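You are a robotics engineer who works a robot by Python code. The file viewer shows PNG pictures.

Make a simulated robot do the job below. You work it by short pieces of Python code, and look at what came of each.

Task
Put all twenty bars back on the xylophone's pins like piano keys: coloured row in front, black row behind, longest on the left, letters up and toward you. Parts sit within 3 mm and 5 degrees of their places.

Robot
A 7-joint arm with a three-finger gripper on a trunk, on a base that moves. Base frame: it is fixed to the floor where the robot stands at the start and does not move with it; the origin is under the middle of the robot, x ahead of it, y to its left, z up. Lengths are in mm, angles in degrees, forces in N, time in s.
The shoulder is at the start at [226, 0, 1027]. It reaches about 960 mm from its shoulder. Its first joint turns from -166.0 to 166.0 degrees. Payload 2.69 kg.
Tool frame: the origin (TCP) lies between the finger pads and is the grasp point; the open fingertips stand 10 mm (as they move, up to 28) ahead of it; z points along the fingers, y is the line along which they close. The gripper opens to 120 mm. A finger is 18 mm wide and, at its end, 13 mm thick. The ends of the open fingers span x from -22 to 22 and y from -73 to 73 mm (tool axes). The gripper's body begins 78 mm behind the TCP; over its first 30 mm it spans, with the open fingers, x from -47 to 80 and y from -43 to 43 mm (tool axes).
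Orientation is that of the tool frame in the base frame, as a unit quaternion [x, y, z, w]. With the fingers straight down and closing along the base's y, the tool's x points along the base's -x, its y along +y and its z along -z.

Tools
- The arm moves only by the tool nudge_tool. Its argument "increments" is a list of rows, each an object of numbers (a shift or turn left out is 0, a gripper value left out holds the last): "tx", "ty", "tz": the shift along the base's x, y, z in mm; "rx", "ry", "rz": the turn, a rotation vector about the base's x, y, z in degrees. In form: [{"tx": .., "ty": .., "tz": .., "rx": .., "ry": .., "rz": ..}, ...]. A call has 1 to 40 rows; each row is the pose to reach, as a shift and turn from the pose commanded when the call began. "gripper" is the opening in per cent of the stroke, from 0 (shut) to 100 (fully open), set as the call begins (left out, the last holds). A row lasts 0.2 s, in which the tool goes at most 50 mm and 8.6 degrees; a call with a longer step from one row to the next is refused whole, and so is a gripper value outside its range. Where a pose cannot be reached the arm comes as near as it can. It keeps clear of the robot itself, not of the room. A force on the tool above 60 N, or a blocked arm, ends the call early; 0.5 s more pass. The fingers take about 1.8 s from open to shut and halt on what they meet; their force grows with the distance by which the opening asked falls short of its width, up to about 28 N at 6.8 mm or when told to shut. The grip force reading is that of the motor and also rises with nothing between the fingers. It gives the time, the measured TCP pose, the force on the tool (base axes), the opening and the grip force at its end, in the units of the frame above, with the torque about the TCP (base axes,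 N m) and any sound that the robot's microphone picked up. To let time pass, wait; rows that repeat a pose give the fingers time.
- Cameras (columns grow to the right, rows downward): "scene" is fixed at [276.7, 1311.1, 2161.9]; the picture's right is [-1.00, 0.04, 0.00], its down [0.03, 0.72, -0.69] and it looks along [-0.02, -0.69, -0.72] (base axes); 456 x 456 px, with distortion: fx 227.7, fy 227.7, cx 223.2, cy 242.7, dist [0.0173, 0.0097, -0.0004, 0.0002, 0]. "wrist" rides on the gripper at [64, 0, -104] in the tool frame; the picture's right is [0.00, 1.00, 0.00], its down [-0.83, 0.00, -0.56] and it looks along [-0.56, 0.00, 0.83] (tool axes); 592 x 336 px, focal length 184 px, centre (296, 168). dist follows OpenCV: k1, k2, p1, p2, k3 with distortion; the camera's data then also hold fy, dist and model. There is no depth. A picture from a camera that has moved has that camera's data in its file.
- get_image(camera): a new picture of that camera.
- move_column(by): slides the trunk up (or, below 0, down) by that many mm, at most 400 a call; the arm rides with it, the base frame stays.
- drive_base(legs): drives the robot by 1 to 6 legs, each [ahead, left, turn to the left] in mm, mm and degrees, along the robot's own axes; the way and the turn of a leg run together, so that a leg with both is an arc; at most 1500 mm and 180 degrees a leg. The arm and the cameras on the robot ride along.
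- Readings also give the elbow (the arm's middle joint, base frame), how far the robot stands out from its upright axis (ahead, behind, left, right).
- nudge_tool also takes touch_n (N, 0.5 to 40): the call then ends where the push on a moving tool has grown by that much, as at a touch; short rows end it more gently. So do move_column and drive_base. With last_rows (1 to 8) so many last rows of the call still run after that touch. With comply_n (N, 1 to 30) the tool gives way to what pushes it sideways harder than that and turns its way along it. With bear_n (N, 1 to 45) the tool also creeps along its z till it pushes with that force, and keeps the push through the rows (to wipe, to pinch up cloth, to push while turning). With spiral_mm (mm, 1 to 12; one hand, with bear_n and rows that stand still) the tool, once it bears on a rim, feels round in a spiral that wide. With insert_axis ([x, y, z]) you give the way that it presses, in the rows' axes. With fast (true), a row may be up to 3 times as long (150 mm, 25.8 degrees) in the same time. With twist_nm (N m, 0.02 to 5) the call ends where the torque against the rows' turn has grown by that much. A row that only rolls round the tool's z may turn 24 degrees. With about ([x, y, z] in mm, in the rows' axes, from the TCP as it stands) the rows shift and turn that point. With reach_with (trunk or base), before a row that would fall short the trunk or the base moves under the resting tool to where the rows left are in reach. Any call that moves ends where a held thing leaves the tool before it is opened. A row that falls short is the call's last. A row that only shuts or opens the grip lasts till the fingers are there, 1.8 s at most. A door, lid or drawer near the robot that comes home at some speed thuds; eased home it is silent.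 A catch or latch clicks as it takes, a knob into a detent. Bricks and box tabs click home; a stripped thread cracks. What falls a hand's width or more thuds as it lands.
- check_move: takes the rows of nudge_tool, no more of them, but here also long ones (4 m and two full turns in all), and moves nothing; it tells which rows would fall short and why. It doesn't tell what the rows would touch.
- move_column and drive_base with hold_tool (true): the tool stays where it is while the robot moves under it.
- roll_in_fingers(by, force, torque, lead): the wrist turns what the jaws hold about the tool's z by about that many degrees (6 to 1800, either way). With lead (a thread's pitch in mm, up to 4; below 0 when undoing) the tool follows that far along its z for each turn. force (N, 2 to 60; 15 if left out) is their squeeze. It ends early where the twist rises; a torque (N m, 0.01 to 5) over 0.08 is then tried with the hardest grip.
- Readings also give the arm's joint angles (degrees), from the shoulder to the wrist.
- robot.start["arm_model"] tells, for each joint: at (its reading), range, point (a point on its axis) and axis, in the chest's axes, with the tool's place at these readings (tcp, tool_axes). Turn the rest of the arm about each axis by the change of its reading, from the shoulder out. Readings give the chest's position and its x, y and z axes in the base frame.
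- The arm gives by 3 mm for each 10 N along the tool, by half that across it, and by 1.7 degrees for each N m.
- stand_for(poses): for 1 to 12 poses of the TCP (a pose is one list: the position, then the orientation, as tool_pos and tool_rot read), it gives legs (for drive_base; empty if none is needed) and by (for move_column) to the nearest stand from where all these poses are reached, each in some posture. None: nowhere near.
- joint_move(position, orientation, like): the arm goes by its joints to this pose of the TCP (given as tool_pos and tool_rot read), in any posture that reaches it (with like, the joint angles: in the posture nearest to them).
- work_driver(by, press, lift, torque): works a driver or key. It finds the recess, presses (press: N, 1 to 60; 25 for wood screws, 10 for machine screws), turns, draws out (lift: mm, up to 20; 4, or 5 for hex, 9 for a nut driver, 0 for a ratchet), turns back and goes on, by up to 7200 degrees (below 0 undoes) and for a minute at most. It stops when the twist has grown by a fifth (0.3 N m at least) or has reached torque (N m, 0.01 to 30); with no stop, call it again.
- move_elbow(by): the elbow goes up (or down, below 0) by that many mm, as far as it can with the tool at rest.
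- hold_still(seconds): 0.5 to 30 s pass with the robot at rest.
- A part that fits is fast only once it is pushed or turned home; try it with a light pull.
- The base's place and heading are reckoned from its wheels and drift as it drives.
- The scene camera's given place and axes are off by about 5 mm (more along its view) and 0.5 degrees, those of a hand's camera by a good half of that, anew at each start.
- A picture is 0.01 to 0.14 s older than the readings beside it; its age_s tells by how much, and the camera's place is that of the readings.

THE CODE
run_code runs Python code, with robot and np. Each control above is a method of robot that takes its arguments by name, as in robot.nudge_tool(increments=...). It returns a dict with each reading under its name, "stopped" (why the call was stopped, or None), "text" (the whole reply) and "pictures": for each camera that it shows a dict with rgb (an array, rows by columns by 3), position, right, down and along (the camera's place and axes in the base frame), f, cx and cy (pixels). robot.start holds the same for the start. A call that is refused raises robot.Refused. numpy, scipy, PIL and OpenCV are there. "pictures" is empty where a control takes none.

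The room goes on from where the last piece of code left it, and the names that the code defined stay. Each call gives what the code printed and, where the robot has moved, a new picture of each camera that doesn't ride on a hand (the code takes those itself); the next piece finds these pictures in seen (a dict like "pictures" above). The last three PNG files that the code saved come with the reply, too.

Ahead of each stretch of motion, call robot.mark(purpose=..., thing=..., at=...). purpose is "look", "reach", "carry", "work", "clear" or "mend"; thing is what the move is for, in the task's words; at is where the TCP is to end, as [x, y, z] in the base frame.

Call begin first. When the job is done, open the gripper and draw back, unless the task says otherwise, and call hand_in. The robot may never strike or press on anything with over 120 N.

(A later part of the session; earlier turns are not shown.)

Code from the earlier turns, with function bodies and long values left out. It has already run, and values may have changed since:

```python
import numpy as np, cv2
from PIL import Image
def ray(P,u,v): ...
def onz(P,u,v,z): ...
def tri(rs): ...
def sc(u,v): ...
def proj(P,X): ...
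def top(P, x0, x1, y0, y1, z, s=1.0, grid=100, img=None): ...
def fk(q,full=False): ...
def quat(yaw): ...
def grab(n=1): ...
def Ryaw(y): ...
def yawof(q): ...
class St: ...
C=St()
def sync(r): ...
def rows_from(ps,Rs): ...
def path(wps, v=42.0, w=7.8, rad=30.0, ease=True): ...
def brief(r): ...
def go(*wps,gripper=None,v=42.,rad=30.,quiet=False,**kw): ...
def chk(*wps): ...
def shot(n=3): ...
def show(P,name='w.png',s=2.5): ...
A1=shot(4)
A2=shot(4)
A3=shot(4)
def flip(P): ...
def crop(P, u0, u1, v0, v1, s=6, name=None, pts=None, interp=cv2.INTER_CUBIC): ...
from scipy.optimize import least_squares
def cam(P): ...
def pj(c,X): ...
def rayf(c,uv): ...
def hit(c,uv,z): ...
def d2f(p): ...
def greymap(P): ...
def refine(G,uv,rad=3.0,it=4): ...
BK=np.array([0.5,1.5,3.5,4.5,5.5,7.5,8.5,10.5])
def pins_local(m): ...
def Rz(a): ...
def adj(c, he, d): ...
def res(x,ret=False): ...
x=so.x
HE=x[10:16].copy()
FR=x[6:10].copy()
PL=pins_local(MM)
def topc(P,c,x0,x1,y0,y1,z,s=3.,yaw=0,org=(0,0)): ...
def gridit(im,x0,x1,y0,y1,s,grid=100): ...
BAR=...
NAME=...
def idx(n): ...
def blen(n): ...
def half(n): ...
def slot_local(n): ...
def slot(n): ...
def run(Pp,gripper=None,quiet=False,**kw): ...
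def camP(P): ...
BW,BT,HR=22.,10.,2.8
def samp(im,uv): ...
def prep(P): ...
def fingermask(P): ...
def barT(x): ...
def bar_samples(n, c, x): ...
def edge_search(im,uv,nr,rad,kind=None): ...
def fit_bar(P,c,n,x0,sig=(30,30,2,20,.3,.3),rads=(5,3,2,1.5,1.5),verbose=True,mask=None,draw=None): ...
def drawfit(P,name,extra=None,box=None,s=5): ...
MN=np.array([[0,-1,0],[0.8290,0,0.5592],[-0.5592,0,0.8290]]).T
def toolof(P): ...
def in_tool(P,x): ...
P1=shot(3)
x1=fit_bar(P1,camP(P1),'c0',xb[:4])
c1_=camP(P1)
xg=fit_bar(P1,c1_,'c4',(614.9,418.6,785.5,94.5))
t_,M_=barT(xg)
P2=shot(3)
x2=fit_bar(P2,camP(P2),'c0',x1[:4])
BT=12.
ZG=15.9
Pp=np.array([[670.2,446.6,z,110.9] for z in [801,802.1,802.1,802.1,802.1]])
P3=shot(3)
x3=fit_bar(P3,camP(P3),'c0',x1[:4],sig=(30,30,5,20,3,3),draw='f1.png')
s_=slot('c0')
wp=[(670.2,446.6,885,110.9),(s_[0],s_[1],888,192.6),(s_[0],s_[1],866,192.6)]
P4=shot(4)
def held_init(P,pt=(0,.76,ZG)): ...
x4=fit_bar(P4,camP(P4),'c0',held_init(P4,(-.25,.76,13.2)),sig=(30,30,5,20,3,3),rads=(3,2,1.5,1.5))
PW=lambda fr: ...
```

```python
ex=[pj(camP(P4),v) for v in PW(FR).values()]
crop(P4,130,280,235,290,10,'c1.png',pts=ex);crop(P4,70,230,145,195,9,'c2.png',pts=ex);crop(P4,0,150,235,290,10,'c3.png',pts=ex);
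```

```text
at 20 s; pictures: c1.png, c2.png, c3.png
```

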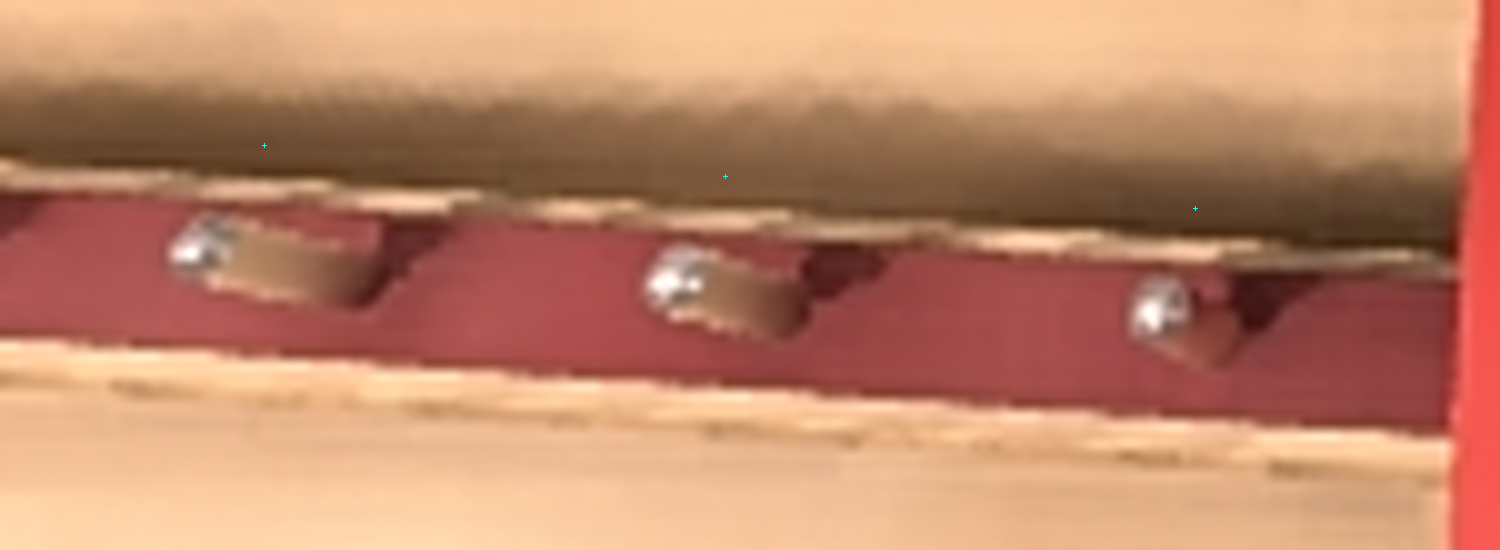

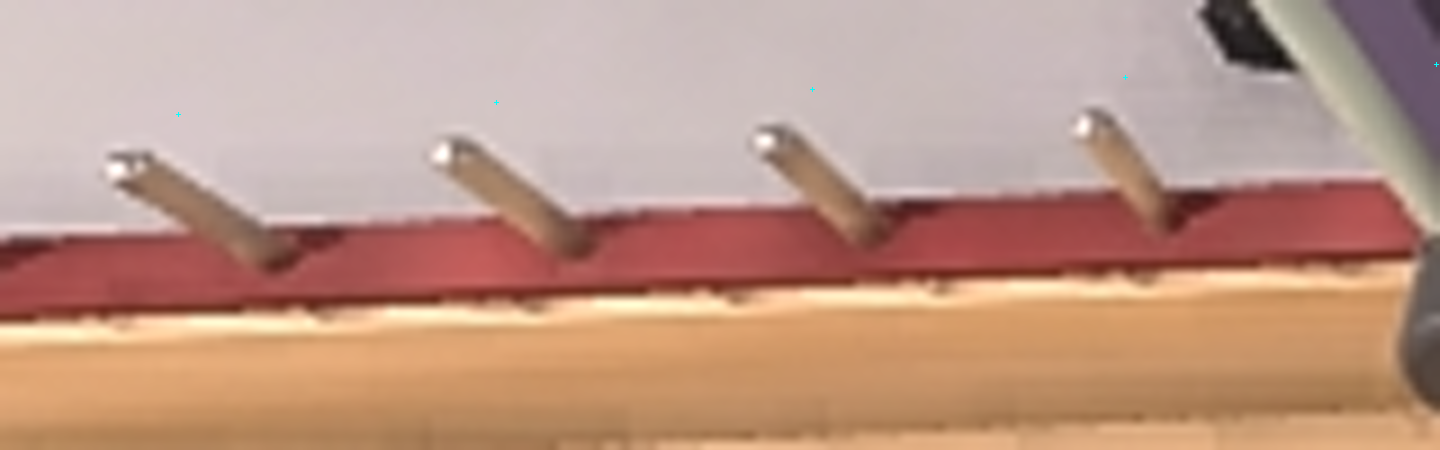

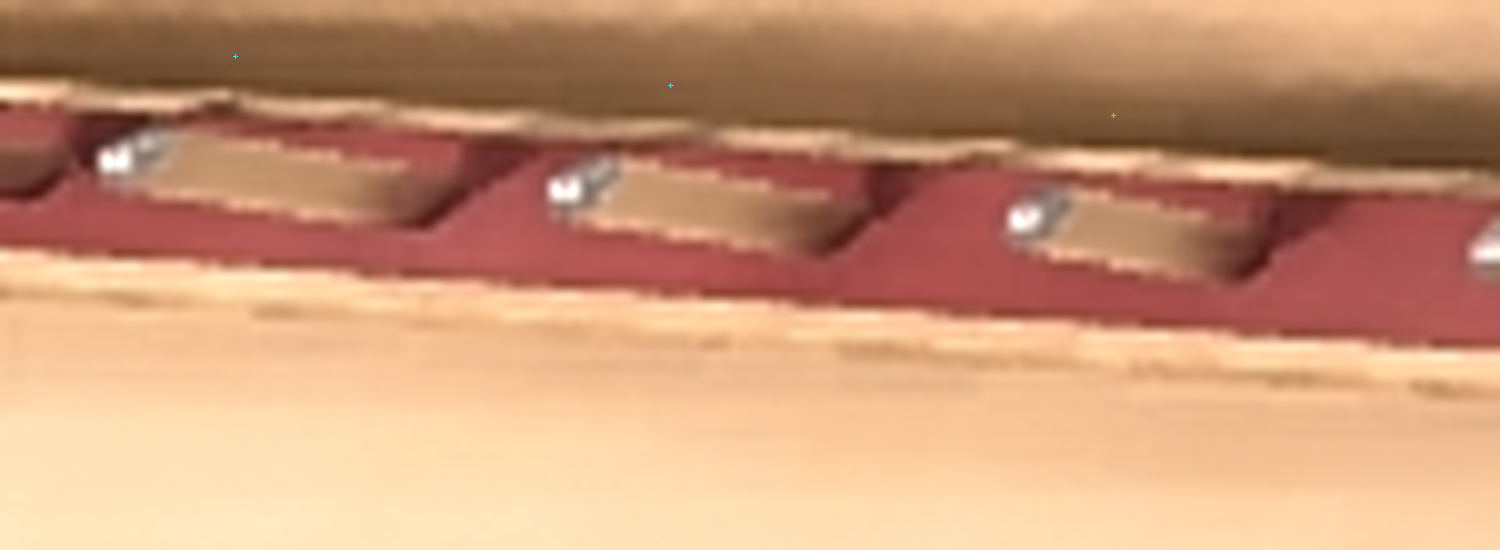

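```python
# frame-local z=0 at centre of pin's cap
GEO=dict(a0=47.0,a1=-1.75,D=176.,b0=47.0,b1=-1.75,rp=2.0,H=17.,fw=5.)
SEATED=set()
def pinxy(g,rl,k):
    i=k if rl<2 else BK[k]
    h=(g['a0']+g['a1']*i) if rl<2 else (g['b0']+g['b1']*i)
    return np.array([(0 if rl<2 else g['D'])+(h if rl%2 else -h),-32*(i-5.5)])
def frame_samples(cl,g,seated):
    # rows: rail, i(lateral index), kind(0 shaft,1 cap,2 felt), nx,ny,nz, zfrac(of H), pin no
    out=[]
    for rl in range(4):
        for k in range(12 if rl<2 else 8):
            i=k if rl<2 else BK[k]; p=np.r_[pinxy(g,rl,k),0]; v=p-cl; d=np.linalg.norm(v)
            if d>330: continue
            v/=d; hh=np.hypot(v[0],v[1]); n=np.array([-v[1],v[0],0])/max(hh,1e-6); e2=np.cross(v,n); e2*=np.sign(e2[2]+1e-9)
            st=(('c' if rl<2 else 'b')+str(k)) in seated
            for th in np.radians(np.arange(0,181,22.5)): out.append((rl,i,1,*(np.cos(th)*n+np.sin(th)*e2),0,k))
            zb=(g['H']-BT-1.5) if st else g['H']-3
            for z in np.arange(1.2/max(hh,.05),zb,1.2/max(hh,.05)):
                for s in(-1,1): out.append((rl,i,0,*(s*n),-z/g['H'],k))
        sl=(g['a1'] if rl<2 else g['b1'])*(1 if rl%2 else -1)/-32.
        n=np.array([1,-sl,0])/np.hypot(1,sl)
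        for i in np.arange(-.3,11.31,.125):
            row='c' if rl<2 else 'b'
            if any(nm[0]==row and abs(idx(nm)-i)<.75 for nm in seated): continue
            for s in(-1,1): out.append((rl,i,2,*(s*n),-1,-1))
    return np.array(out)
def fs_pts(Sm,g,e=0):
    rl,i,kind=Sm[:,0],Sm[:,1],Sm[:,2]
    h=np.where(rl<2,g['a0']+g['a1']*i,g['b0']+g['b1']*i)
    p=np.c_[np.where(rl<2,0,g['D'])+np.where(rl%2==1,h,-h),-32*(i-5.5),Sm[:,6]*g['H']]
    return p+Sm[:,3:6]*(np.where(kind==2,g['fw'],g['rp'])+e)[:,None]
def tolocal(c,fr): return Rz(-fr[3])@(c[0]-fr[:3]),Rz(-fr[3])@c[1]
def boxmask(c,t,M,L,m,grow=2):
    cs_=np.array([[a*L/2,b*BW/2,z] for a in(-1,1) for b in(-1,1) for z in (0,-BT)])@M.T+t
    uv=pj(c,cs_); cv2.fillConvexPoly(m,cv2.convexHull(np.round(np.clip(uv,-3000,3000)).astype(np.int32)),1)
def occl(P,c=None,n=None,xb=None):
    m=fingermask(P).astype(np.uint8)
    if P['w']<45:
        s=(P['w']-22)/16.3
        for u,v,rr in ((241-18*s,184,19),(252-16*s,160,17),(254-14*s,125,15),(343+17*s,160,17),(335+15*s,140,14)): cv2.circle(m,(int(u),int(v)),rr,1,-1)
        cv2.fillConvexPoly(m,np.array([(150,70),(215,50),(270-14*s,115),(282-14*s,222),(258-14*s,224),(224-16*s,178)],np.int32),1)
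        cv2.fillConvexPoly(m,np.array([(352,55),(405+4*s,58),(345+16*s,172),(332+14*s,206),(311+12*s,207),(314+14*s,140)],np.int32),1)
    if xb is not None:
        m2=np.zeros_like(m); t,M=barT(xb); boxmask(c,t,M,blen(n),m2); m|=cv2.dilate(m2,np.ones((7,7),np.uint8))
    return m>0
def fr_match(im,mask,cl,g,seated,rad,Sm=None):
    if Sm is None: Sm=frame_samples(cl[0],g,seated)
    X=fs_pts(Sm,g); uv=pj(cl,X); nl=Sm[:,3:6]
    tg3=np.cross(nl,X-cl[0]); 
    tg3[Sm[:,2]==2]=np.cross(nl[Sm[:,2]==2],[0,0,1.]); tg3[Sm[:,2]==0]=[0,0,1.]
    tg3/=np.linalg.norm(tg3,axis=1)[:,None]
    tg=pj(cl,X+.3*tg3)-uv; nr=np.c_[tg[:,1],-tg[:,0]]; nr/=np.linalg.norm(nr,axis=1)[:,None]+1e-9
    ok=(uv[:,0]>3)&(uv[:,0]<588)&(uv[:,1]>3)&(uv[:,1]<332)&(((X-cl[0])@cl[1][:,2])>20)
    ui=np.clip(np.round(uv).astype(int),0,[591,335]); ok&=~mask[ui[:,1],ui[:,0]]
    Sm,uv,nr=Sm[ok],uv[ok],nr[ok]
    if rad is None: return Sm,uv,nr
    off,gm,inn=edge_search(im,uv,nr,rad); k=inn&(gm>10)
    return Sm[k],(uv+nr*off[:,None])[k],nr[k]
def coarse(im,mask,cl,g,seated,rng=8,step=.6):
    Sm,uv,nr=fr_match(im,mask,cl,g,seated,None); X=fs_pts(Sm,g); wgt=np.where(Sm[:,2]==2,.4,1.); best=[]
    for dx in np.arange(-rng,rng+.01,step):
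        for dy in np.arange(-rng,rng+.01,step):
            u=pj((cl[0]+[dx,dy,0],cl[1]),X)
            gm=np.linalg.norm(samp(im,u+.6*nr)-samp(im,u-.6*nr),axis=1)
            best.append(((np.minimum(gm,40)*wgt).sum()/wgt.sum(),dx,dy))
    best.sort(reverse=True); return np.array([best[0][1],best[0][2],0]),best[0][0]
def cauchy(k,s=1.):
    def rho(z):
        out=np.zeros((3,len(z))); out[0]=z;out[1]=1
        out[0,:k]=s*np.log1p(z[:k]/s);out[1,:k]=1/(1+z[:k]/s);out[2,:k]=-1/s/(1+z[:k]/s)**2
        return out
    return rho
GK=['a0','a1','D','b0','b1','rp','H','fw']
def bundle(views,he0,fr0,g0,rads=(2,1.5,1.2,1.2),freeg=True):
    # views: dict(P,mask,seated,d)
    nv=len(views); x=np.r_[[g0[k] for k in GK],fr0,he0,np.concatenate([v['d'] for v in views])]
    gs=np.array([1,.05,2,1,.05,.3,2,1])*(1 if freeg else 1e-3); gx=x[:8].copy()
    def un(x): return dict(zip(GK,x[:8])),x[8:12],x[12:18],x[18:].reshape(-1,6)
    for v in views: v['im']=prep(v['P']); v['c']=cam(v['P'])
    for rad in rads:
        g,fr,he,ds=un(x)
        for v,d in zip(views,ds): v['m']=fr_match(v['im'],v['mask'],tolocal(adj(v['c'],he,d),fr),g,v['seated'],rad)
        def f(x,ret=False):
            g,fr,he,ds=un(x); e=[]
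            for v,d in zip(views,ds):
                Sm,tgt,nr=v['m']; e.append(((pj(tolocal(adj(v['c'],he,d),fr),fs_pts(Sm,g))-tgt)*nr).sum(1))
            if ret: return e
            return np.r_[np.concatenate(e)/.4,2*(x[:8]-gx)/gs,2*he[:3]/3.5,2*he[3:]/.3,2*(ds[:,:3]/.6).ravel(),2*(ds[:,3:]/.08).ravel()]
        x=least_squares(f,x,loss=cauchy(sum(len(v['m'][0]) for v in views)),x_scale='jac').x
    g,fr,he,ds=un(x)
    for v,d,e in zip(views,ds,f(x,True)):
        v['d']=d; k=v['m'][0][:,2]; v['e']=e
        print(d,[(int((k==j).sum()),int(((k==j)&(abs(e)<.6)).sum()),round(float(np.median(abs(e[k==j]))),2)) for j in range(3) if (k==j).any()])
    return g,fr,he
views=[dict(P=Q,mask=occl(Q),seated=set(),d=x[16:].reshape(-1,6)[j].copy()) for j,Q in enumerate((A1,A2,A3))]
v4=dict(P=P4,mask=occl(P4,camP(P4),'c0',x4),seated=set())
dl,scv=coarse(prep(P4),v4['mask'],tolocal(camP(P4),FR),GEO,set(),rng=10); print(dl,scv)
v4['d']=np.r_[Rz(FR[3])@dl,0,0,0]; views.append(v4)
g_,fr_,he_=bundle(views,HE,FR,GEO); print({k:round(v,3) for k,v in g_.items()},fr_,he_, MN@he_[:3])
def drawfr(P,cl,m,g,box,s,name,e=None):
    im=crop(P,*box,s); uv=pj(cl,fs_pts(m[0],g))
    ee=((uv-m[1])*m[2]).sum(1)
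    for p,q in zip(uv,ee): cv2.circle(im,(int((p[0]-box[0]+.5)*s),int((p[1]-box[2]+.5)*s)),1,(0,255,0) if abs(q)<.6 else (0,0,255),-1)
    if name: Image.fromarray(im).save(name)
    return im
drawfr(P4,tolocal(adj(cam(P4),he_,v4['d']),fr_),v4['m'],g_,(60,300,145,290),6,'f1.png');
```

```text
[-6.4  0.8  0. ] 34.630392618291076
[-0.16  0.31 -1.09 -0.    0.07  0.03] [(219, 181, 0.25), (148, 107, 0.39), (441, 388, 0.25)]
[ 0.27 -0.38  0.48  0.01 -0.03  0.04] [(343, 282, 0.23), (209, 175, 0.33), (648, 536, 0.28)]
[-0.07  0.07  0.32  0.   -0.01  0.  ] [(314, 268, 0.22), (178, 135, 0.32), (610, 516, 0.3)]
[-0.05  0.    0.29 -0.02  0.03 -0.08] [(200, 187, 0.16), (99, 79, 0.25), (203, 178, 0.32)]
{'a0': np.float64(46.889), 'a1': np.float64(-1.707), 'D': np.float64(176.157), 'b0': np.float64(47.083), 'b1': np.float64(-1.743), 'rp': np.float64(1.946), 'H': np.float64(18.597), 'fw': np.float64(5.292)} [950.53 203.67 832.83  12.47] [ 0.95 -2.7   1.84  0.12 -0.19  0.31] [-3.26 -0.95  0.01]
at 20 s; pictures: f1.png
```

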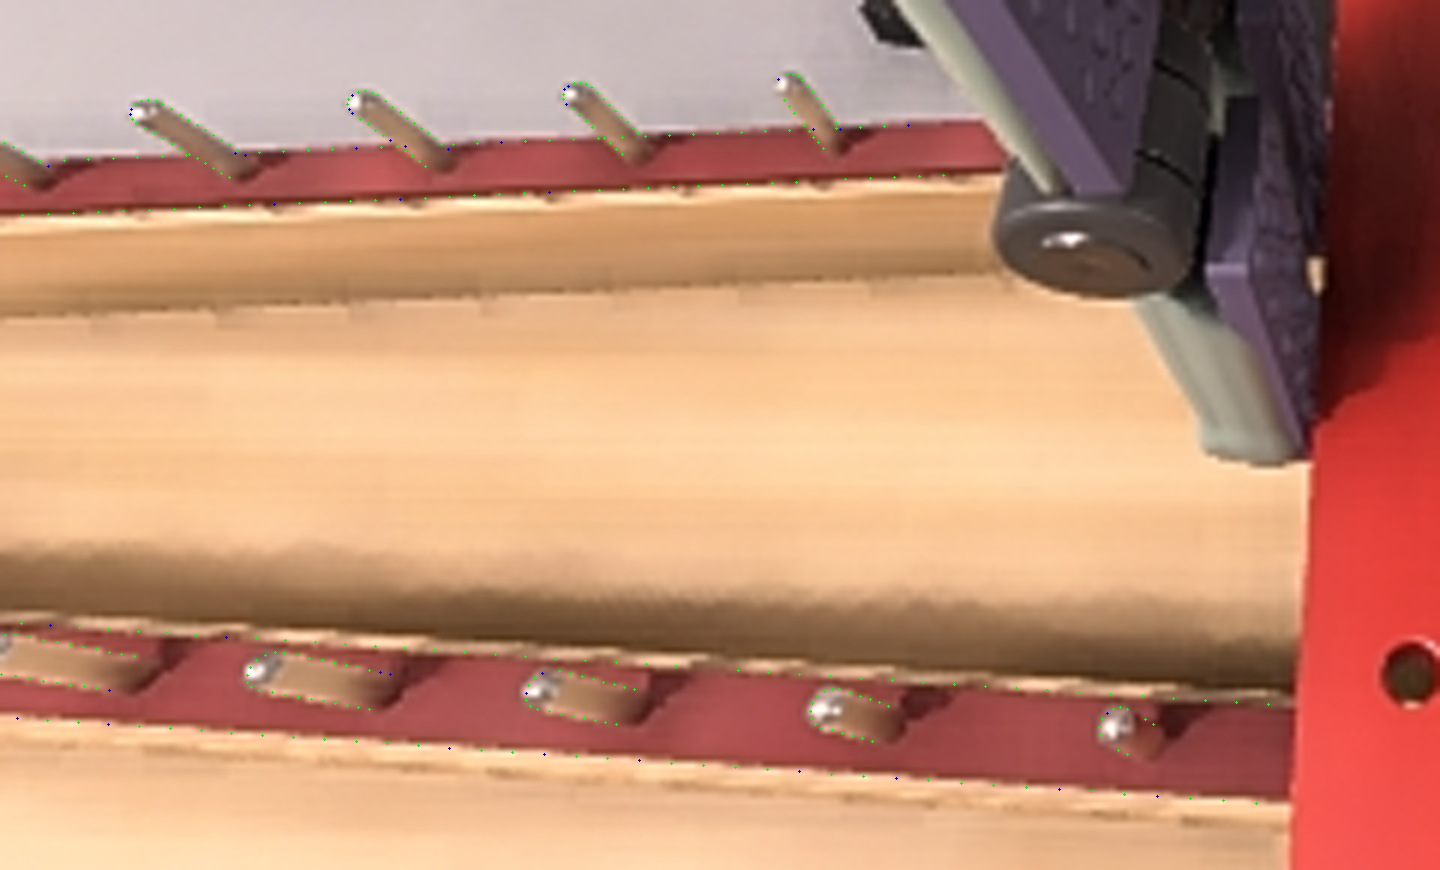

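```python
def frame_samples(cl,g,seated):
    out=[]
    for rl in range(4):
        for k in range(12 if rl<2 else 8):
            i=k if rl<2 else BK[k]; p=np.r_[pinxy(g,rl,k),0]; v=p-cl; d=np.linalg.norm(v)
            if d>330: continue
            v/=d; hh=np.hypot(v[0],v[1]); n=np.array([-v[1],v[0],0])/max(hh,1e-6); e2=np.cross(v,n); e2*=np.sign(e2[2]+1e-9)
            st=(('c' if rl<2 else 'b')+str(k)) in seated
            for th in np.radians(np.arange(0,181,22.5)): out.append((rl,i,1,*(np.cos(th)*n+np.sin(th)*e2),0,k,0))
            zb=(g['H']-BT-1.0) if st else g['H']-3
            for z in np.arange(1.2/max(hh,.05),zb,1.2/max(hh,.05)):
                for s in(-1,1): out.append((rl,i,0,*(s*n),-z/g['H'],k,0))
        sl=(g['a1'] if rl<2 else g['b1'])*(1 if rl%2 else -1)/-32.
        n=np.array([1,-sl,0])/np.hypot(1,sl)
        for i in np.arange(-.3,11.31,.125):
            row='c' if rl<2 else 'b'
            yy=-32*(i-5.5); sh=(cl[1]-yy)*BT/(cl[2]+g['H'])
            if any(nm[0]==row and -14+min(0,-sh)< yy+32*(idx(nm)-5.5) <14+max(0,-sh) for nm in seated): continue
            h=(g['a0']+g['a1']*i); p=np.array([(0 if rl<2 else g['D'])+(h if rl%2 else -h),yy,0])
            if np.linalg.norm(p-cl)>330: continue
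            for s in(-1,1): out.append((rl,i,2,*(s*n),-1,-1,float((cl-p)@(s*n)>g['fw'])))
    return np.array(out)
def fs_pts(Sm,g,e=0):
    rl,i,kind=Sm[:,0],Sm[:,1],Sm[:,2]
    h=np.where(rl<2,g['a0']+g['a1']*i,g['b0']+g['b1']*i)
    p=np.c_[np.where(rl<2,0,g['D'])+np.where(rl%2==1,h,-h),-32*(i-5.5),Sm[:,6]*g['H']-Sm[:,8]*g['ft']]
    return p+Sm[:,3:6]*(np.where(kind==2,g['fw'],g['rp'])+e)[:,None]
GK=['a0','a1','D','b0','b1','rp','H','fw','ft']
def bundle(views,he0,fr0,g0,rads=(1.5,1.2,1.2),gs=(1,.05,2,1,.05,.3,2,1,2)):
    nv=len(views); x=np.r_[[g0[k] for k in GK],fr0,he0,np.concatenate([v['d'] for v in views])]
    gs=np.array(gs); gx=x[:9].copy()
    def un(x): return dict(zip(GK,x[:9])),x[9:13],x[13:19],x[19:].reshape(-1,6)
    for v in views: v['im']=prep(v['P']); v['c']=cam(v['P'])
    for rad in rads:
        g,fr,he,ds=un(x)
        for v,d in zip(views,ds): v['m']=fr_match(v['im'],v['mask'],tolocal(adj(v['c'],he,d),fr),g,v['seated'],rad)
        def f(x,ret=False):
            g,fr,he,ds=un(x); e=[]
            for v,d in zip(views,ds):
                Sm,tgt,nr=v['m']; e.append(((pj(tolocal(adj(v['c'],he,d),fr),fs_pts(Sm,g))-tgt)*nr).sum(1))
            if ret: return e
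            return np.r_[np.concatenate(e)/.4,2*(x[:9]-gx)/gs,2*he[:3]/3.5,2*he[3:]/.3,2*(ds[:,:3]/.6).ravel(),2*(ds[:,3:]/.08).ravel()]
        x=least_squares(f,x,loss=cauchy(sum(len(v['m'][0]) for v in views)),x_scale='jac').x
    g,fr,he,ds=un(x)
    for v,d,e in zip(views,ds,f(x,True)):
        v['d']=d; k=v['m'][0][:,2]; v['e']=e
        print(d,[(int((k==j).sum()),int(((k==j)&(abs(e)<.6)).sum()),round(float(np.median(abs(e[k==j]))),2)) for j in range(3) if (k==j).any()])
    return g,fr,he
g_['ft']=2.; g_['fw']=5.; g_['H']=17.6
g_,fr_,he_=bundle(views,he_,fr_,g_); print({k:round(float(v),3) for k,v in g_.items()},fr_,he_, MN@he_[:3])
GEO=g_;FR=fr_;HE=he_
def fit_frame(P,mask,seated,d0=None,rng=4,rads=(2,1.5,1.2),rs=.12,verbose=True,fr=None):
    fr=FR if fr is None else fr
    im=prep(P); c=cam(P); d=np.zeros(6) if d0 is None else d0.copy(); sc_=0
    if rng:
        dl,sc_=coarse(im,mask,tolocal(adj(c,HE,d),fr),GEO,seated,rng=rng,step=.5); d[:3]+=Rz(fr[3])@dl
    for rad in rads:
        m=fr_match(im,mask,tolocal(adj(c,HE,d),fr),GEO,seated,rad); X=fs_pts(m[0],GEO)
        def f(d): return np.r_[((pj(tolocal(adj(c,HE,d),fr),X)-m[1])*m[2]).sum(1)/.4,2*d[:2]/5,2*d[2]/1.5,2*d[3:5]/rs,2*d[5]/.4]
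        so=least_squares(f,d,loss=cauchy(len(X))); d=so.x
    e=f(d)[:len(X)]*.4; k=m[0][:,2]
    if verbose: print('frame d',d,'sc %.0f'%sc_,[(int((k==j).sum()),int(((k==j)&(abs(e)<.6)).sum())) for j in range(3)],'med %.2f'%np.median(abs(e)))
    fit_frame.m=m; fit_frame.e=e
    return adj(c,HE,d),d
def errs(n,xb):
    t,M=barT(xb); out=[]
    rl0=0 if n[0]=='c' else 2
    pins=[np.r_[pinxy(GEO,rl0+j,int(n[1:])),0] for j in (0,1)]
    hs=[Rz(-FR[3])@(t+M@np.array([s*half(n),0,-BT])-FR[:3]) for s in(-1,1)]
    hs.sort(key=lambda p:p[0])
    E=np.array(hs)-np.array(pins)
    dyaw=np.degrees((E[1,1]-E[0,1])/(2*half(n)))
    return E,dyaw
c4_,d4=fit_frame(P4,v4['mask'],set())
x4=fit_bar(P4,c4_,'c0',held_init(P4,(-3.5,-.2,13.2)),sig=(30,30,5,20,.7,.7),rads=(3,2,1.5,1.5))
print(errs('c0',x4))
t,Mt=toolof(P4); print(Mt.T@(x4[:3]-d4[:3]-t))
```

```text
[-0.22  0.35 -0.87 -0.03  0.05  0.02] [(203, 170, 0.24), (150, 109, 0.42), (373, 348, 0.18)]
[ 0.3  -0.39  0.44  0.02 -0.04  0.04] [(321, 266, 0.24), (206, 175, 0.3), (449, 414, 0.19)]
[-0.04  0.04  0.24  0.01 -0.01 -0.  ] [(294, 256, 0.21), (175, 131, 0.34), (361, 342, 0.18)]
[-0.04  0.    0.2  -0.03  0.02 -0.07] [(189, 182, 0.15), (93, 77, 0.2), (199, 192, 0.17)]
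{'a0': 46.843, 'a1': -1.701, 'D': 176.273, 'b0': 47.176, 'b1': -1.747, 'rp': 1.946, 'H': 17.434, 'fw': 4.958, 'ft': 2.204} [950.69 203.73 833.04  12.49] [ 0.84 -2.36  1.61  0.29 -0.18  0.28] [-2.86 -0.84  0.02]
frame d [ 0.02 -0.02  0.22 -0.02  0.03 -0.08] sc 35 [(188, 181), (94, 77), (200, 192)] med 0.15
c0 fit [908.04 374.42 851.13 192.67  -0.15  -0.02  -0.07   0.07   0.06] inl [(143, 144), (19, 19), (23, 24), (24, 24)] rms 0.20
(array([[-4.87, -0.24,  6.1 ],
       [-4.56,  0.06,  6.08]]), np.float64(0.1807235067815614))
[-3.31 -0.16 13.02]
at 20 s; pictures: none, as the robot has not moved
```

```python
HELD=St(); HELD.pt=np.array([-3.3,-.16,13.05])
def measure(n,d0=None,rng=3,nshot=3,draw=None,P=None):
    P=shot(nshot) if P is None else P
    c=camP(P); xi=held_init(P,HELD.pt)
    xb=fit_bar(P,c,n,xi,sig=(30,30,5,20,.7,.7),rads=(3,2),verbose=False)
    mask=occl(P,c,n,xb)
    c,d=fit_frame(P,mask,SEATED,d0=d0,rng=rng)
    xb=fit_bar(P,c,n,np.r_[xb[:3]+d[:3],xb[3]],sig=(30,30,5,20,.7,.7),rads=(2,1.5,1.5))
    E,dy=errs(n,xb); t,Mt=toolof(P); HELD.pt=Mt.T@(xb[:3]-d[:3]-t)
    print('ERR',E.ravel(),'dyaw %.2f'%dy,'held',HELD.pt,'bar-cmd',xb[:3]-P['cmd'][:3])
    P['mask']=mask;P['d']=d;P['seated']=set(SEATED);P['E']=E;P['xb']=xb;P['n']=n
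    if draw:
        box=(90,500,95,336)
        im=drawfr(P,tolocal(c,FR),fit_frame.m,GEO,box,3,None)
        I=fit_bar.info
        for p,i in zip(I['uv'],I['inl']):
            if i: cv2.circle(im,(int((p[0]-box[0]+.5)*3),int((p[1]-box[2]+.5)*3)),1,(0,255,255),-1)
        Image.fromarray(im).save(draw)
    return P,E,dy,d
E,dy=errs('c0',x4); dv=-Rz(FR[3])@np.r_[E.mean(0)[:2],0]
tg=np.r_[C.p+dv+[0,0,-2.3],C.yaw-dy]
run(np.array([tg,tg]))
P5,E,dy,d5=measure('c0',draw='f1.png')
```

```text
t21.1 pos [914.3, 375.6, 863.8] yaw -167.5 F [0.1, 0.2, 0.5] M [0.02, 0.0, -0.03] w 22.1 gf 16.0 q [-67.2, 104.4, 93.2, 93.4, 75.7, 86.3, -28.2] elb [559.8, 440.3, 1113.3] stop None
frame d [ 1.33 -0.32 -0.96 -0.01  0.01 -0.06] sc 34 [(190, 179), (100, 78), (200, 189)] med 0.17
c0 fit [912.33 375.63 849.28 192.61  -0.16  -0.05  -0.08   0.06   0.11] inl [(142, 144), (19, 19), (23, 24), (24, 24)] rms 0.22
ERR [-0.43  0.07  4.29 -0.12  0.26  4.21] dyaw 0.12 held [-3.18 -0.15 12.95] bar-cmd [ -1.73  -0.83 -14.42]
at 21 s; pictures: scene, f1.png
```

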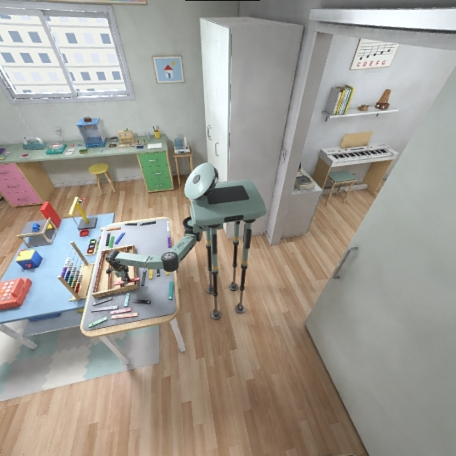

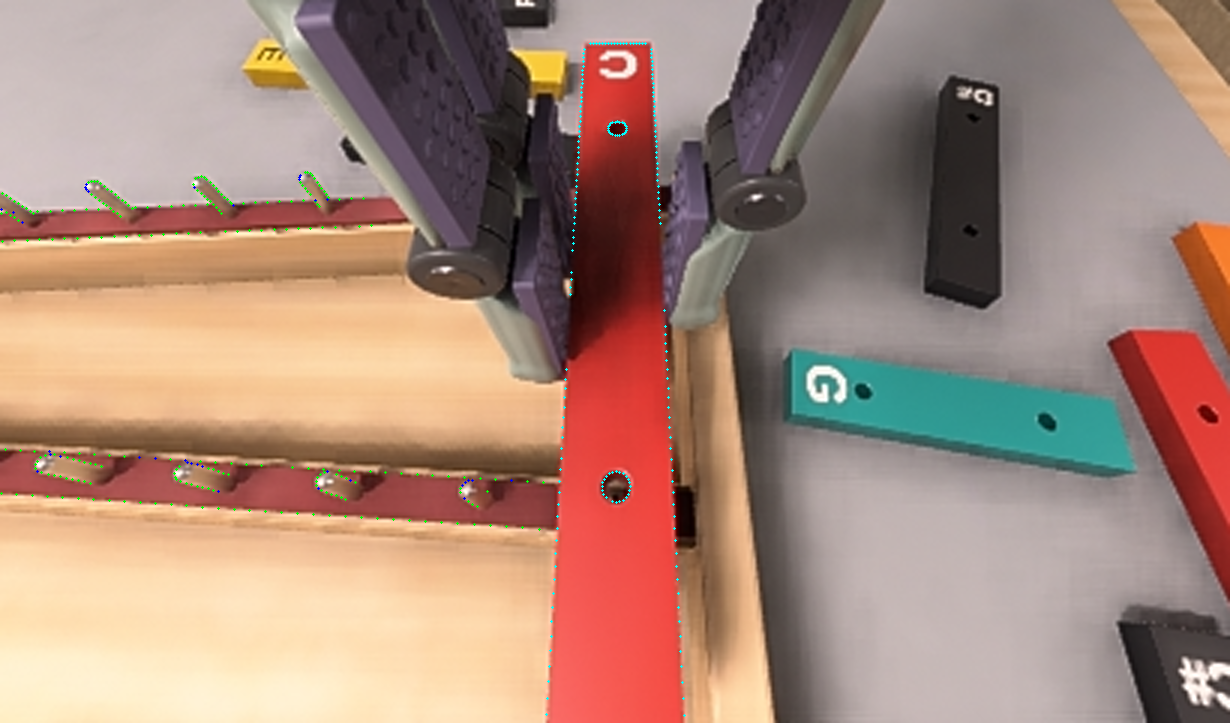

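```python
def lower(E,dy,depth,touch=5,gain=1.):
    dv=-gain*Rz(FR[3])@np.r_[E.mean(0)[:2],0]; h=E[:,2].mean(); p0=C.p+dv; yw=C.yaw-gain*dy
    zs=[]; 
    if h>3.5: zs.append(h-2.8)
    zs+=list(np.arange(h-0.5,h+depth-1,4.))+[h+depth]
    return run(np.array([[p0[0],p0[1],p0[2]-z,yw] for z in zs]),touch_n=touch)
r=lower(E,dy,17.0)
P6,E,dy,d6=measure('c0',draw='f1.png')
```

```text
t22.9 pos [914.2, 375.6, 843.8] yaw -167.9 F [-0.1, -0.1, -1.3] M [0.04, -0.02, 0.0] w 22.1 gf 16.8 q [-67.2, 102.9, 94.7, 94.0, 77.3, 84.7, -28.1] elb [561.9, 441.6, 1107.2] stop None
frame d [-0.87 -0.74 -0.03 -0.03  0.04  0.03] sc 36 [(162, 154), (88, 70), (172, 166)] med 0.16
c0 fit [912.1  375.66 828.76 192.1   -0.16   0.03  -0.07  -0.03   0.27] inl [(139, 143), (19, 19), (24, 24), (24, 24)] rms 0.21
ERR [ -0.63   0.57 -16.3   -0.32  -0.07 -16.25] dyaw -0.39 held [-3.22 -0.07 12.73] bar-cmd [ -2.26  -0.69 -13.69]
at 23 s; pictures: scene, f1.png
```

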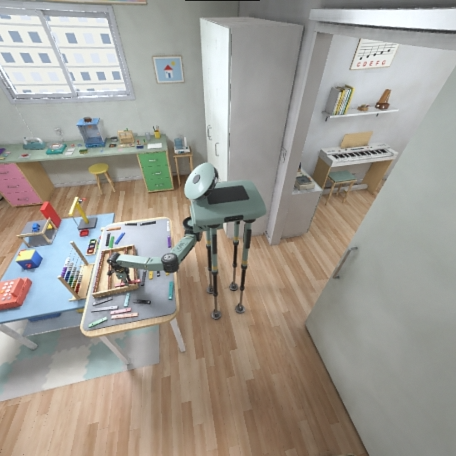

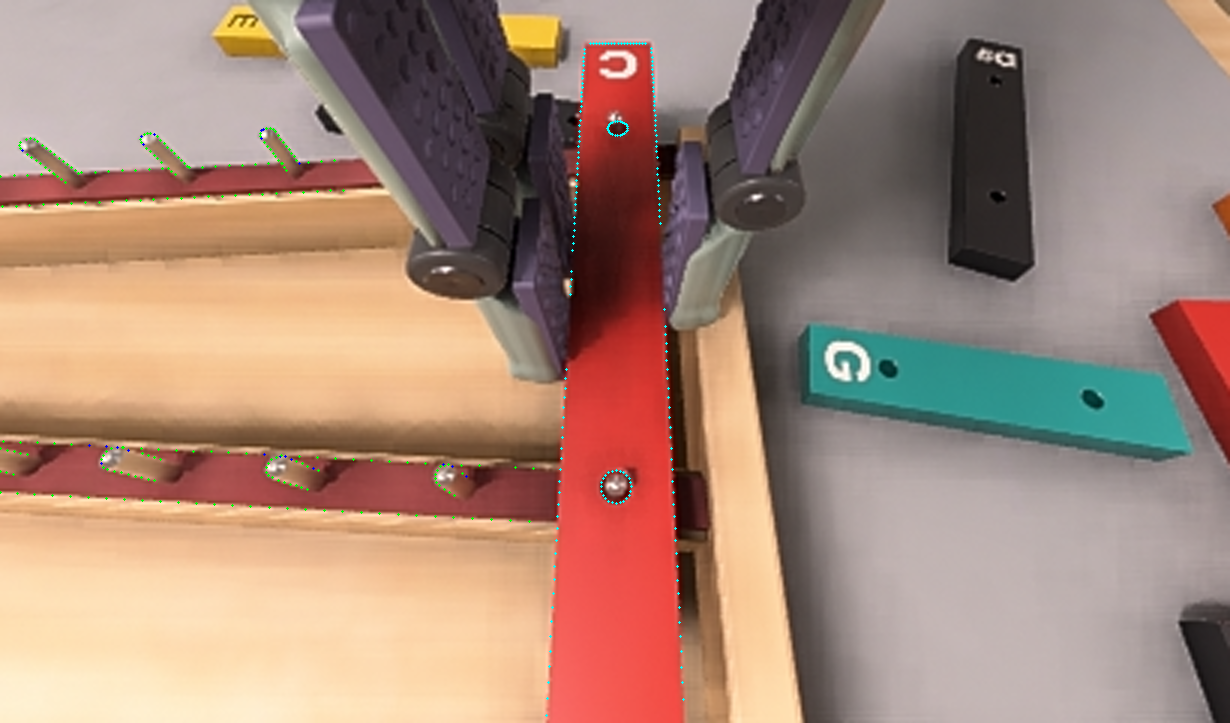

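```python
ZT=885.; ZTOP=786.3
def seatcheck(P,c,n,verbose=False):
    s=slot(n); xb=fit_bar(P,c,n,(s[0],s[1],FR[2]-GEO['H']+BT,FR[3]),sig=(10,10,4,5,1,1),rads=(3,2,1.5,1.2),verbose=verbose,mask=occl(P))
    E,dy=errs(n,xb); I=fit_bar.info
    print('SEAT',n,E.ravel(),'dyaw %.2f'%dy,'inl',int(I['inl'].sum()),'/',int(I['ok'].sum())); return E
def release(n,op=27,d0=None):
    robot.mark(purpose="clear",thing=NAME[n],at=[float(v) for v in C.p])
    run(np.array([np.r_[C.p,C.yaw]]),gripper=op,quiet=True)
    P=shot(3); SEATED.add(n)
    m=occl(P); c,d=fit_frame(P,m,SEATED,d0=d0,rng=0 if d0 is not None else 3)
    E=seatcheck(P,c,n); print(brief(C.r)); return P,E
def bar_coarse(P,c,n,x0,rng=9,ry=4):
    im=prep(P); fm=occl(P); Sm=bar_samples(n,c,np.r_[x0[:4],0,0]); nl=np.c_[Sm[:,3:5],np.zeros(len(Sm))]; best=[]
    wg=np.array([.6,1,1,1])[Sm[:,5].astype(int)]
    for dy in np.arange(-ry,ry+.1,1.):
        M=Rz(x0[3]+dy); X0=Sm[:,:3]@M.T; N=nl@M.T*.6
        for a in np.arange(-rng,rng+.1,1.):
            for b in np.arange(-rng,rng+.1,1.):
                t=np.array(x0[:3])+M@[a,b,0]; u1=pj(c,X0+t+N);u2=pj(c,X0+t-N)
                ui=np.clip(np.round(u1).astype(int),0,[591,335]); ok=(~fm[ui[:,1],ui[:,0]])&(u1[:,1]<334)
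                i1=np.clip(np.round(u1).astype(int),0,[591,335]);i2=np.clip(np.round(u2).astype(int),0,[591,335])
                gm=np.linalg.norm(im[i1[:,1],i1[:,0]]-im[i2[:,1],i2[:,0]],axis=1)
                best.append(((np.minimum(gm,45)*wg*ok).sum()/((wg*ok).sum()+15),*t,x0[3]+dy))
    best.sort(reverse=True); return np.array(best[0][1:]),best[0][0]
def find(n,P,rng=9,draw='p.png'):
    c=camP(P); b=BAR[n]; x0,s=bar_coarse(P,c,n,(b[0],b[1],ZTOP,b[2]),rng=rng)
    xb=fit_bar(P,c,n,x0,rads=(3,2,1.5,1.5),mask=occl(P)); I=fit_bar.info
    good=I['inl'].sum()>.8*I['ok'].sum() and (I['inl']&(I['kind']>=2)).sum()>=20 and abs(xb[2]-ZTOP)<3.5
    print('score %.0f'%s,'good',good,'in tool',in_tool(P,xb)[0])
    if draw: drawfit(P,draw,box=(120,470,70,336),s=3)
    return xb,good
def hover(n,yaw,op=None,off=0.,z=822.,via=()):
    b=BAR[n]; p=np.array(b[:2])+off*np.array([np.cos(np.radians(b[2])),np.sin(np.radians(b[2]))])
    yaw=b[2]+180*np.round((yaw-b[2])/180)
    wp=[(C.p[0],C.p[1],ZT,C.yaw),*via,(p[0],p[1],ZT-10,yaw),(p[0],p[1],z,yaw)]
    t=chk(*wp)
    if 'every row' not in t: print(t); raise RuntimeError('reach')
    robot.mark(purpose="reach",thing=NAME[n],at=[float(p[0]),float(p[1]),802.])
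    go(*wp,gripper=op,rad=34)
    return shot(3)
def grip(n,P,xb,off=0.,lat=0.,zg=None,sq=14):
    zg=ZG if zg is None else zg
    t,Mt=toolof(P); ty=np.degrees(np.arctan2(-Mt[1,0],-Mt[0,0])); dyaw=(xb[3]-ty+90)%180-90
    dr=np.array([np.cos(np.radians(xb[3])),np.sin(np.radians(xb[3])),0]); lf=np.array([-dr[1],dr[0],0])
    tgt=xb[:3]+off*dr+lat*lf+[0,0,zg]; dv=tgt-t
    p1=C.p+dv; yw=C.yaw+dyaw
    Pp=np.array([[p1[0],p1[1],C.p[2]+dv[2]*.3,yw],[p1[0],p1[1],C.p[2]+dv[2]*.8,yw],[*p1,yw]])
    r=run(Pp,quiet=True)
    if r['stopped'] or abs(r['contact_force'][2])>3: print(brief(r)); raise RuntimeError('contact on the way down')
    r=run(np.array([np.r_[C.p,C.yaw]]),gripper=sq)
    Q=shot(2); sgn=np.sign(-Mt[:,0]@dr); HELD.pt=np.array([off*sgn,-.15,zg])
    x=fit_bar(Q,camP(Q),n,held_init(Q,HELD.pt),sig=(30,30,5,20,.7,.7),rads=(4,3,2,1.5)); HELD.pt=in_tool(Q,x)[0]; print('held',HELD.pt)
    return Q
Pr,E=release('c0',d0=d6); show(Pr,'r.png',2)
P=hover('c2',279)
xb,good=find('c2',P)
```

```text
frame d [-0.94 -0.77  0.19  0.    0.01  0.03] sc 0 [(165, 154), (106, 81), (178, 169)] med 0.18
SEAT c0 [ -0.69   0.45 -17.    -0.38  -0.09 -15.99] dyaw -0.33 inl 228 / 228
t23.5 pos [914.0, 375.5, 844.2] yaw -167.9 F [0.6, 0.2, 0.7] M [0.0, -0.04, 0.02] w 32.3 gf 0.1 q [-67.2, 102.9, 94.7, 94.1, 77.3, 84.7, -28.1] elb [561.9, 441.6, 1107.2] stop None
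t27.0 pos [781.9, 239.8, 821.1] yaw -81.4 F [-0.1, 1.0, 0.3] M [-0.03, 0.03, -0.01] w 32.3 gf 0.1 q [-78.0, 104.7, 91.8, 131.1, 79.9, 78.8, -140.7] elb [495.9, 453.7, 1116.1] stop None
c2 fit [785.23 240.08 786.17  98.78   0.02  -0.09  -0.01   0.05   0.03] inl [(154, 154), (38, 38), (24, 24), (24, 24)] rms 0.17
score 41 good True in tool [-3.06  2.7  33.61]
at 27 s; pictures: scene, r.png, p.png
```

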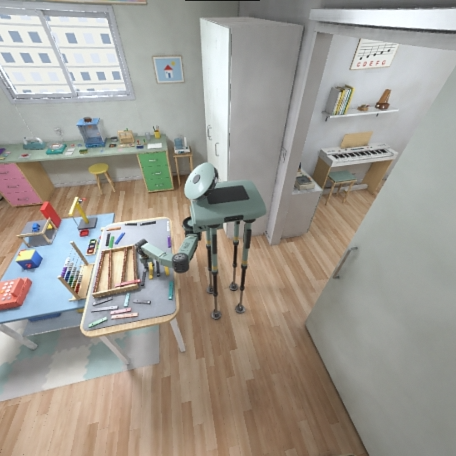

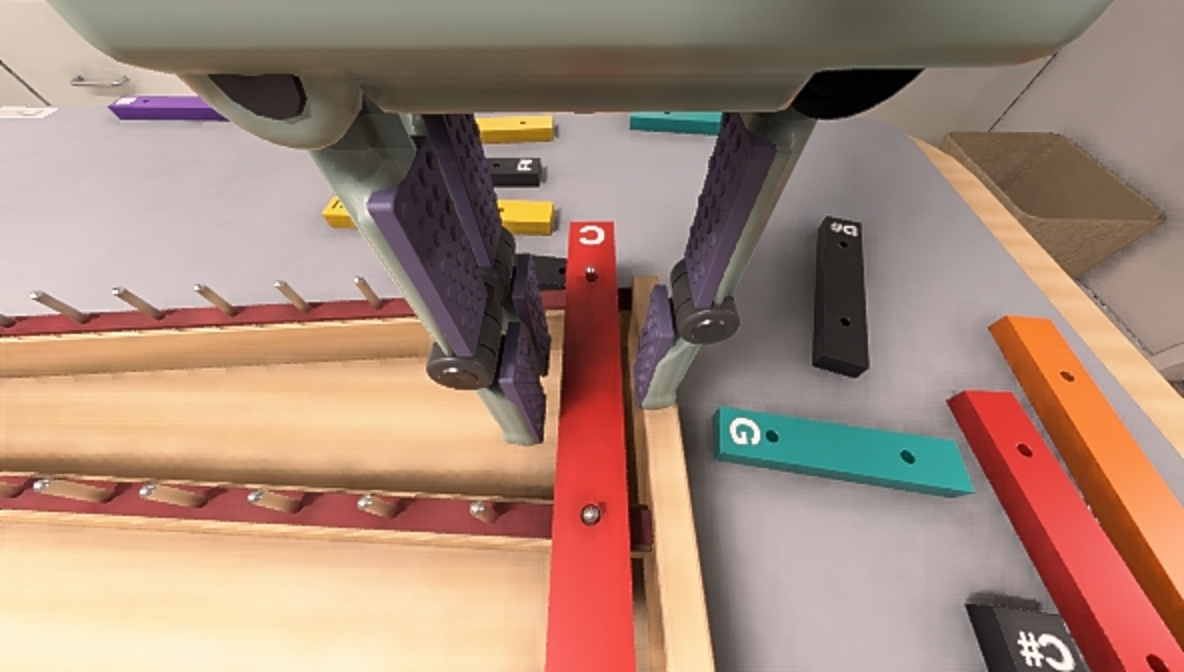

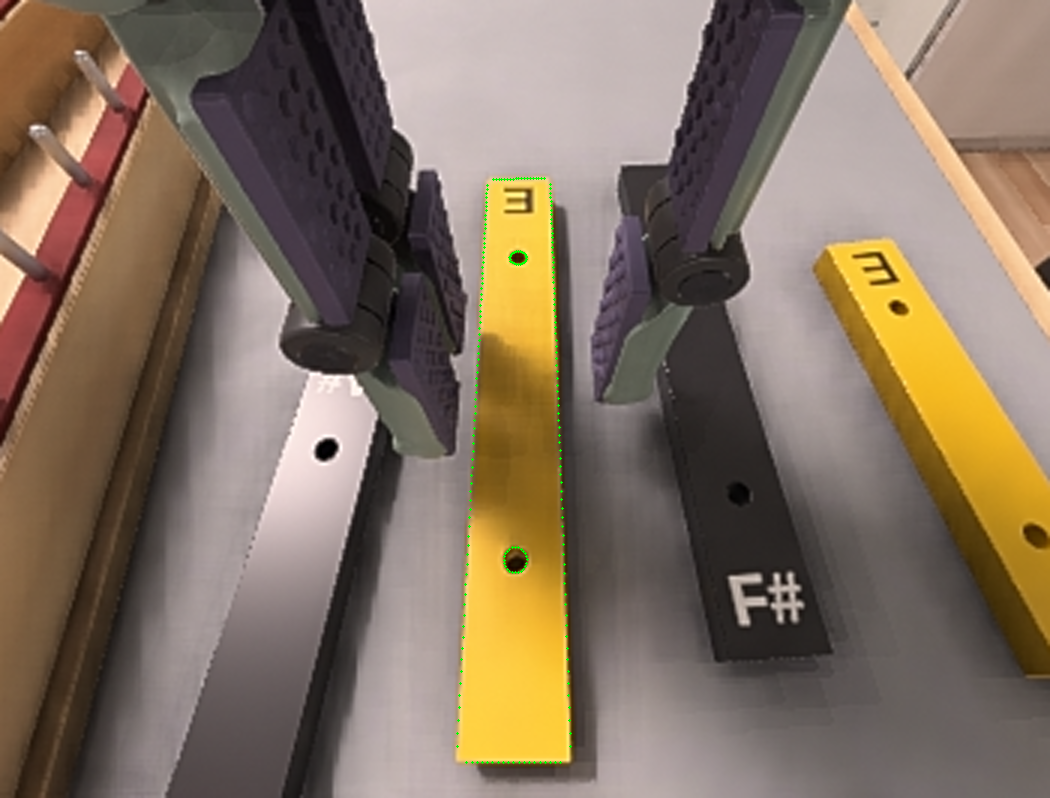

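```python
BAR['b2']=tuple(fit_bar(P,camP(P),'b2',bar_coarse(P,camP(P),'b2',(735,221,ZTOP,-78))[0],mask=occl(P))[[0,1,3]])
BAR['c9']=tuple(fit_bar(P,camP(P),'c9',bar_coarse(P,camP(P),'c9',(669,230,ZTOP,106))[0],mask=occl(P))[[0,1,3]])
BIAS={}
def carry(n,yaw,h=5.5,via=()):
    s=slot(n); yaw=FR[3]+180*np.round((yaw-FR[3])/180)
    Mt=Ryaw(yaw).as_matrix(); p=s+[0,0,h+BT]-Mt@HELD.pt+BIAS.get(int(round((yaw-FR[3])/180))%2,np.zeros(3))
    wp=[(C.p[0],C.p[1],ZT+5,C.yaw),*via,(p[0],p[1],ZT+8,yaw),(p[0],p[1],p[2],yaw)]
    t=chk(*wp)
    if 'every row' not in t: print(t); raise RuntimeError('reach')
    robot.mark(purpose="carry",thing=NAME[n],at=[float(p[0]),float(p[1]),float(p[2]-h-14)])
    go(*wp,rad=34)
Q=grip('c2',P,xb)
BIAS[1]=np.array([1.2,0.5,1.2])
carry('c2',192)
P5,E,dy,d5=measure('c2',draw='f1.png')
```

```text
b2 fit [739.79 221.66 792.2  -78.21  -0.12   0.11   0.74  -0.12   0.08] inl [(64, 65), (19, 19), (3, 11), (0, 0)] rms 0.21
c9 fit [670.26 230.69 787.35 105.93  -0.06  -0.05  -0.15   0.19   0.04] inl [(108, 108), (38, 38), (24, 24), (24, 24)] rms 0.14
t29.1 pos [787.0, 237.7, 803.8] yaw -81.6 F [-0.4, 0.3, 0.3] M [-0.01, 0.04, -0.01] w 21.9 gf 16.7 q [-76.6, 103.6, 94.3, 130.8, 82.3, 77.6, -141.5] elb [504.5, 456.0, 1110.2] stop None
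c2 fit [786.73 240.47 787.59 278.26  -0.01  -0.06   0.01   0.03   0.1 ] inl [(146, 148), (19, 19), (24, 24), (24, 24)] rms 0.17
held [ 0.15 -0.12 16.83]
t32.6 pos [927.3, 312.2, 867.6] yaw -167.6 F [0.1, -0.1, -0.8] M [0.02, 0.0, 0.03] w 21.9 gf 16.4 q [-62.5, 98.3, 86.3, 97.3, 81.3, 92.9, -37.8] elb [590.2, 437.1, 1081.7] stop None
frame d [ 0.75 -0.05  0.28  0.03  0.02 -0.05] sc 35 [(201, 179), (115, 89), (222, 206)] med 0.18
c2 fit [928.29 313.94 850.37 192.14   0.03   0.25  -0.08  -0.03   0.11] inl [(143, 146), (19, 19), (24, 24), (24, 24)] rms 0.20
ERR [1.97 0.71 5.14 2.08 0.18 5.53] dyaw -0.35 held [ 0.44 -0.24 16.46] bar-cmd [  0.75   0.52 -18.2 ]
at 33 s; pictures: scene, f1.png
```

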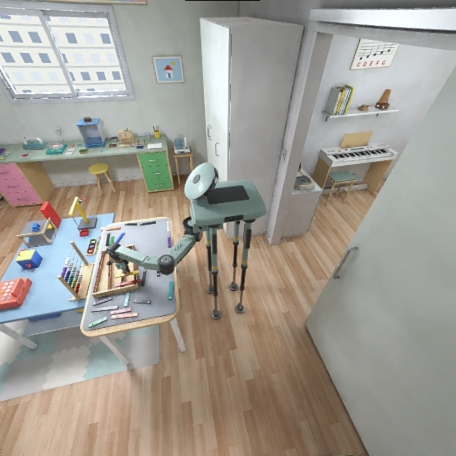

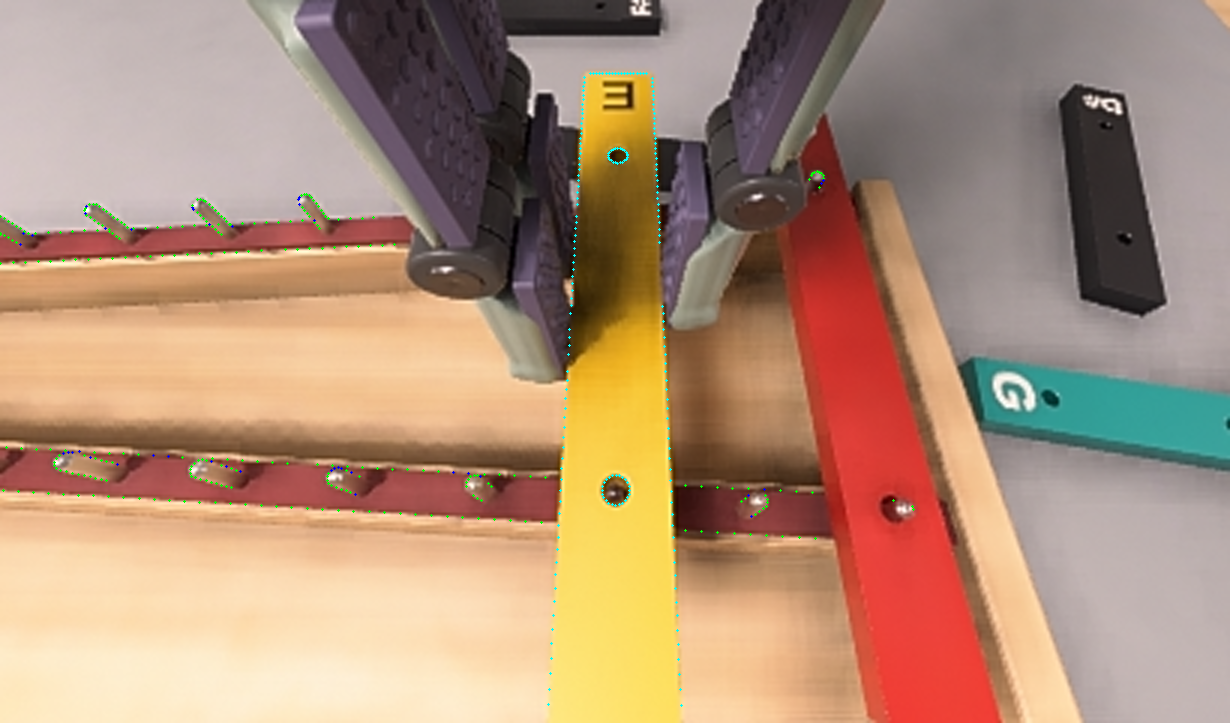

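```python
BAR['b2']=(735,221,-78)
def trim(n,E,dy,h=3.6,d0=None):
    dv=-Rz(FR[3])@np.r_[E.mean(0)[:2],0]; dz=min(0,h-E[:,2].mean())
    tg=np.r_[C.p+dv+[0,0,dz],C.yaw-dy]
    run(np.array([tg]),quiet=True)
    return measure(n,draw='f1.png')
P5,E,dy,d5=trim('c2',E,dy)
if np.abs(E[:,:2]).max()<1.0:
    r=lower(E,dy,16.8,gain=.7)
    P6,E,dy,d6=measure('c2',draw='f1.png')
```

```text
frame d [ 0.41 -0.08 -0.99  0.07  0.02 -0.05] sc 35 [(203, 184), (117, 96), (220, 213)] med 0.17
c2 fit [926.46 312.11 849.13 192.67  -0.04   0.17  -0.07   0.03   0.08] inl [(141, 144), (19, 19), (24, 24), (24, 24)] rms 0.20
ERR [-0.23 -1.07  3.96 -0.11 -0.8   4.22] dyaw 0.17 held [ 0.46 -0.33 16.49] bar-cmd [  0.8   -0.45 -17.7 ]
at 33 s; pictures: scene, f1.png
```

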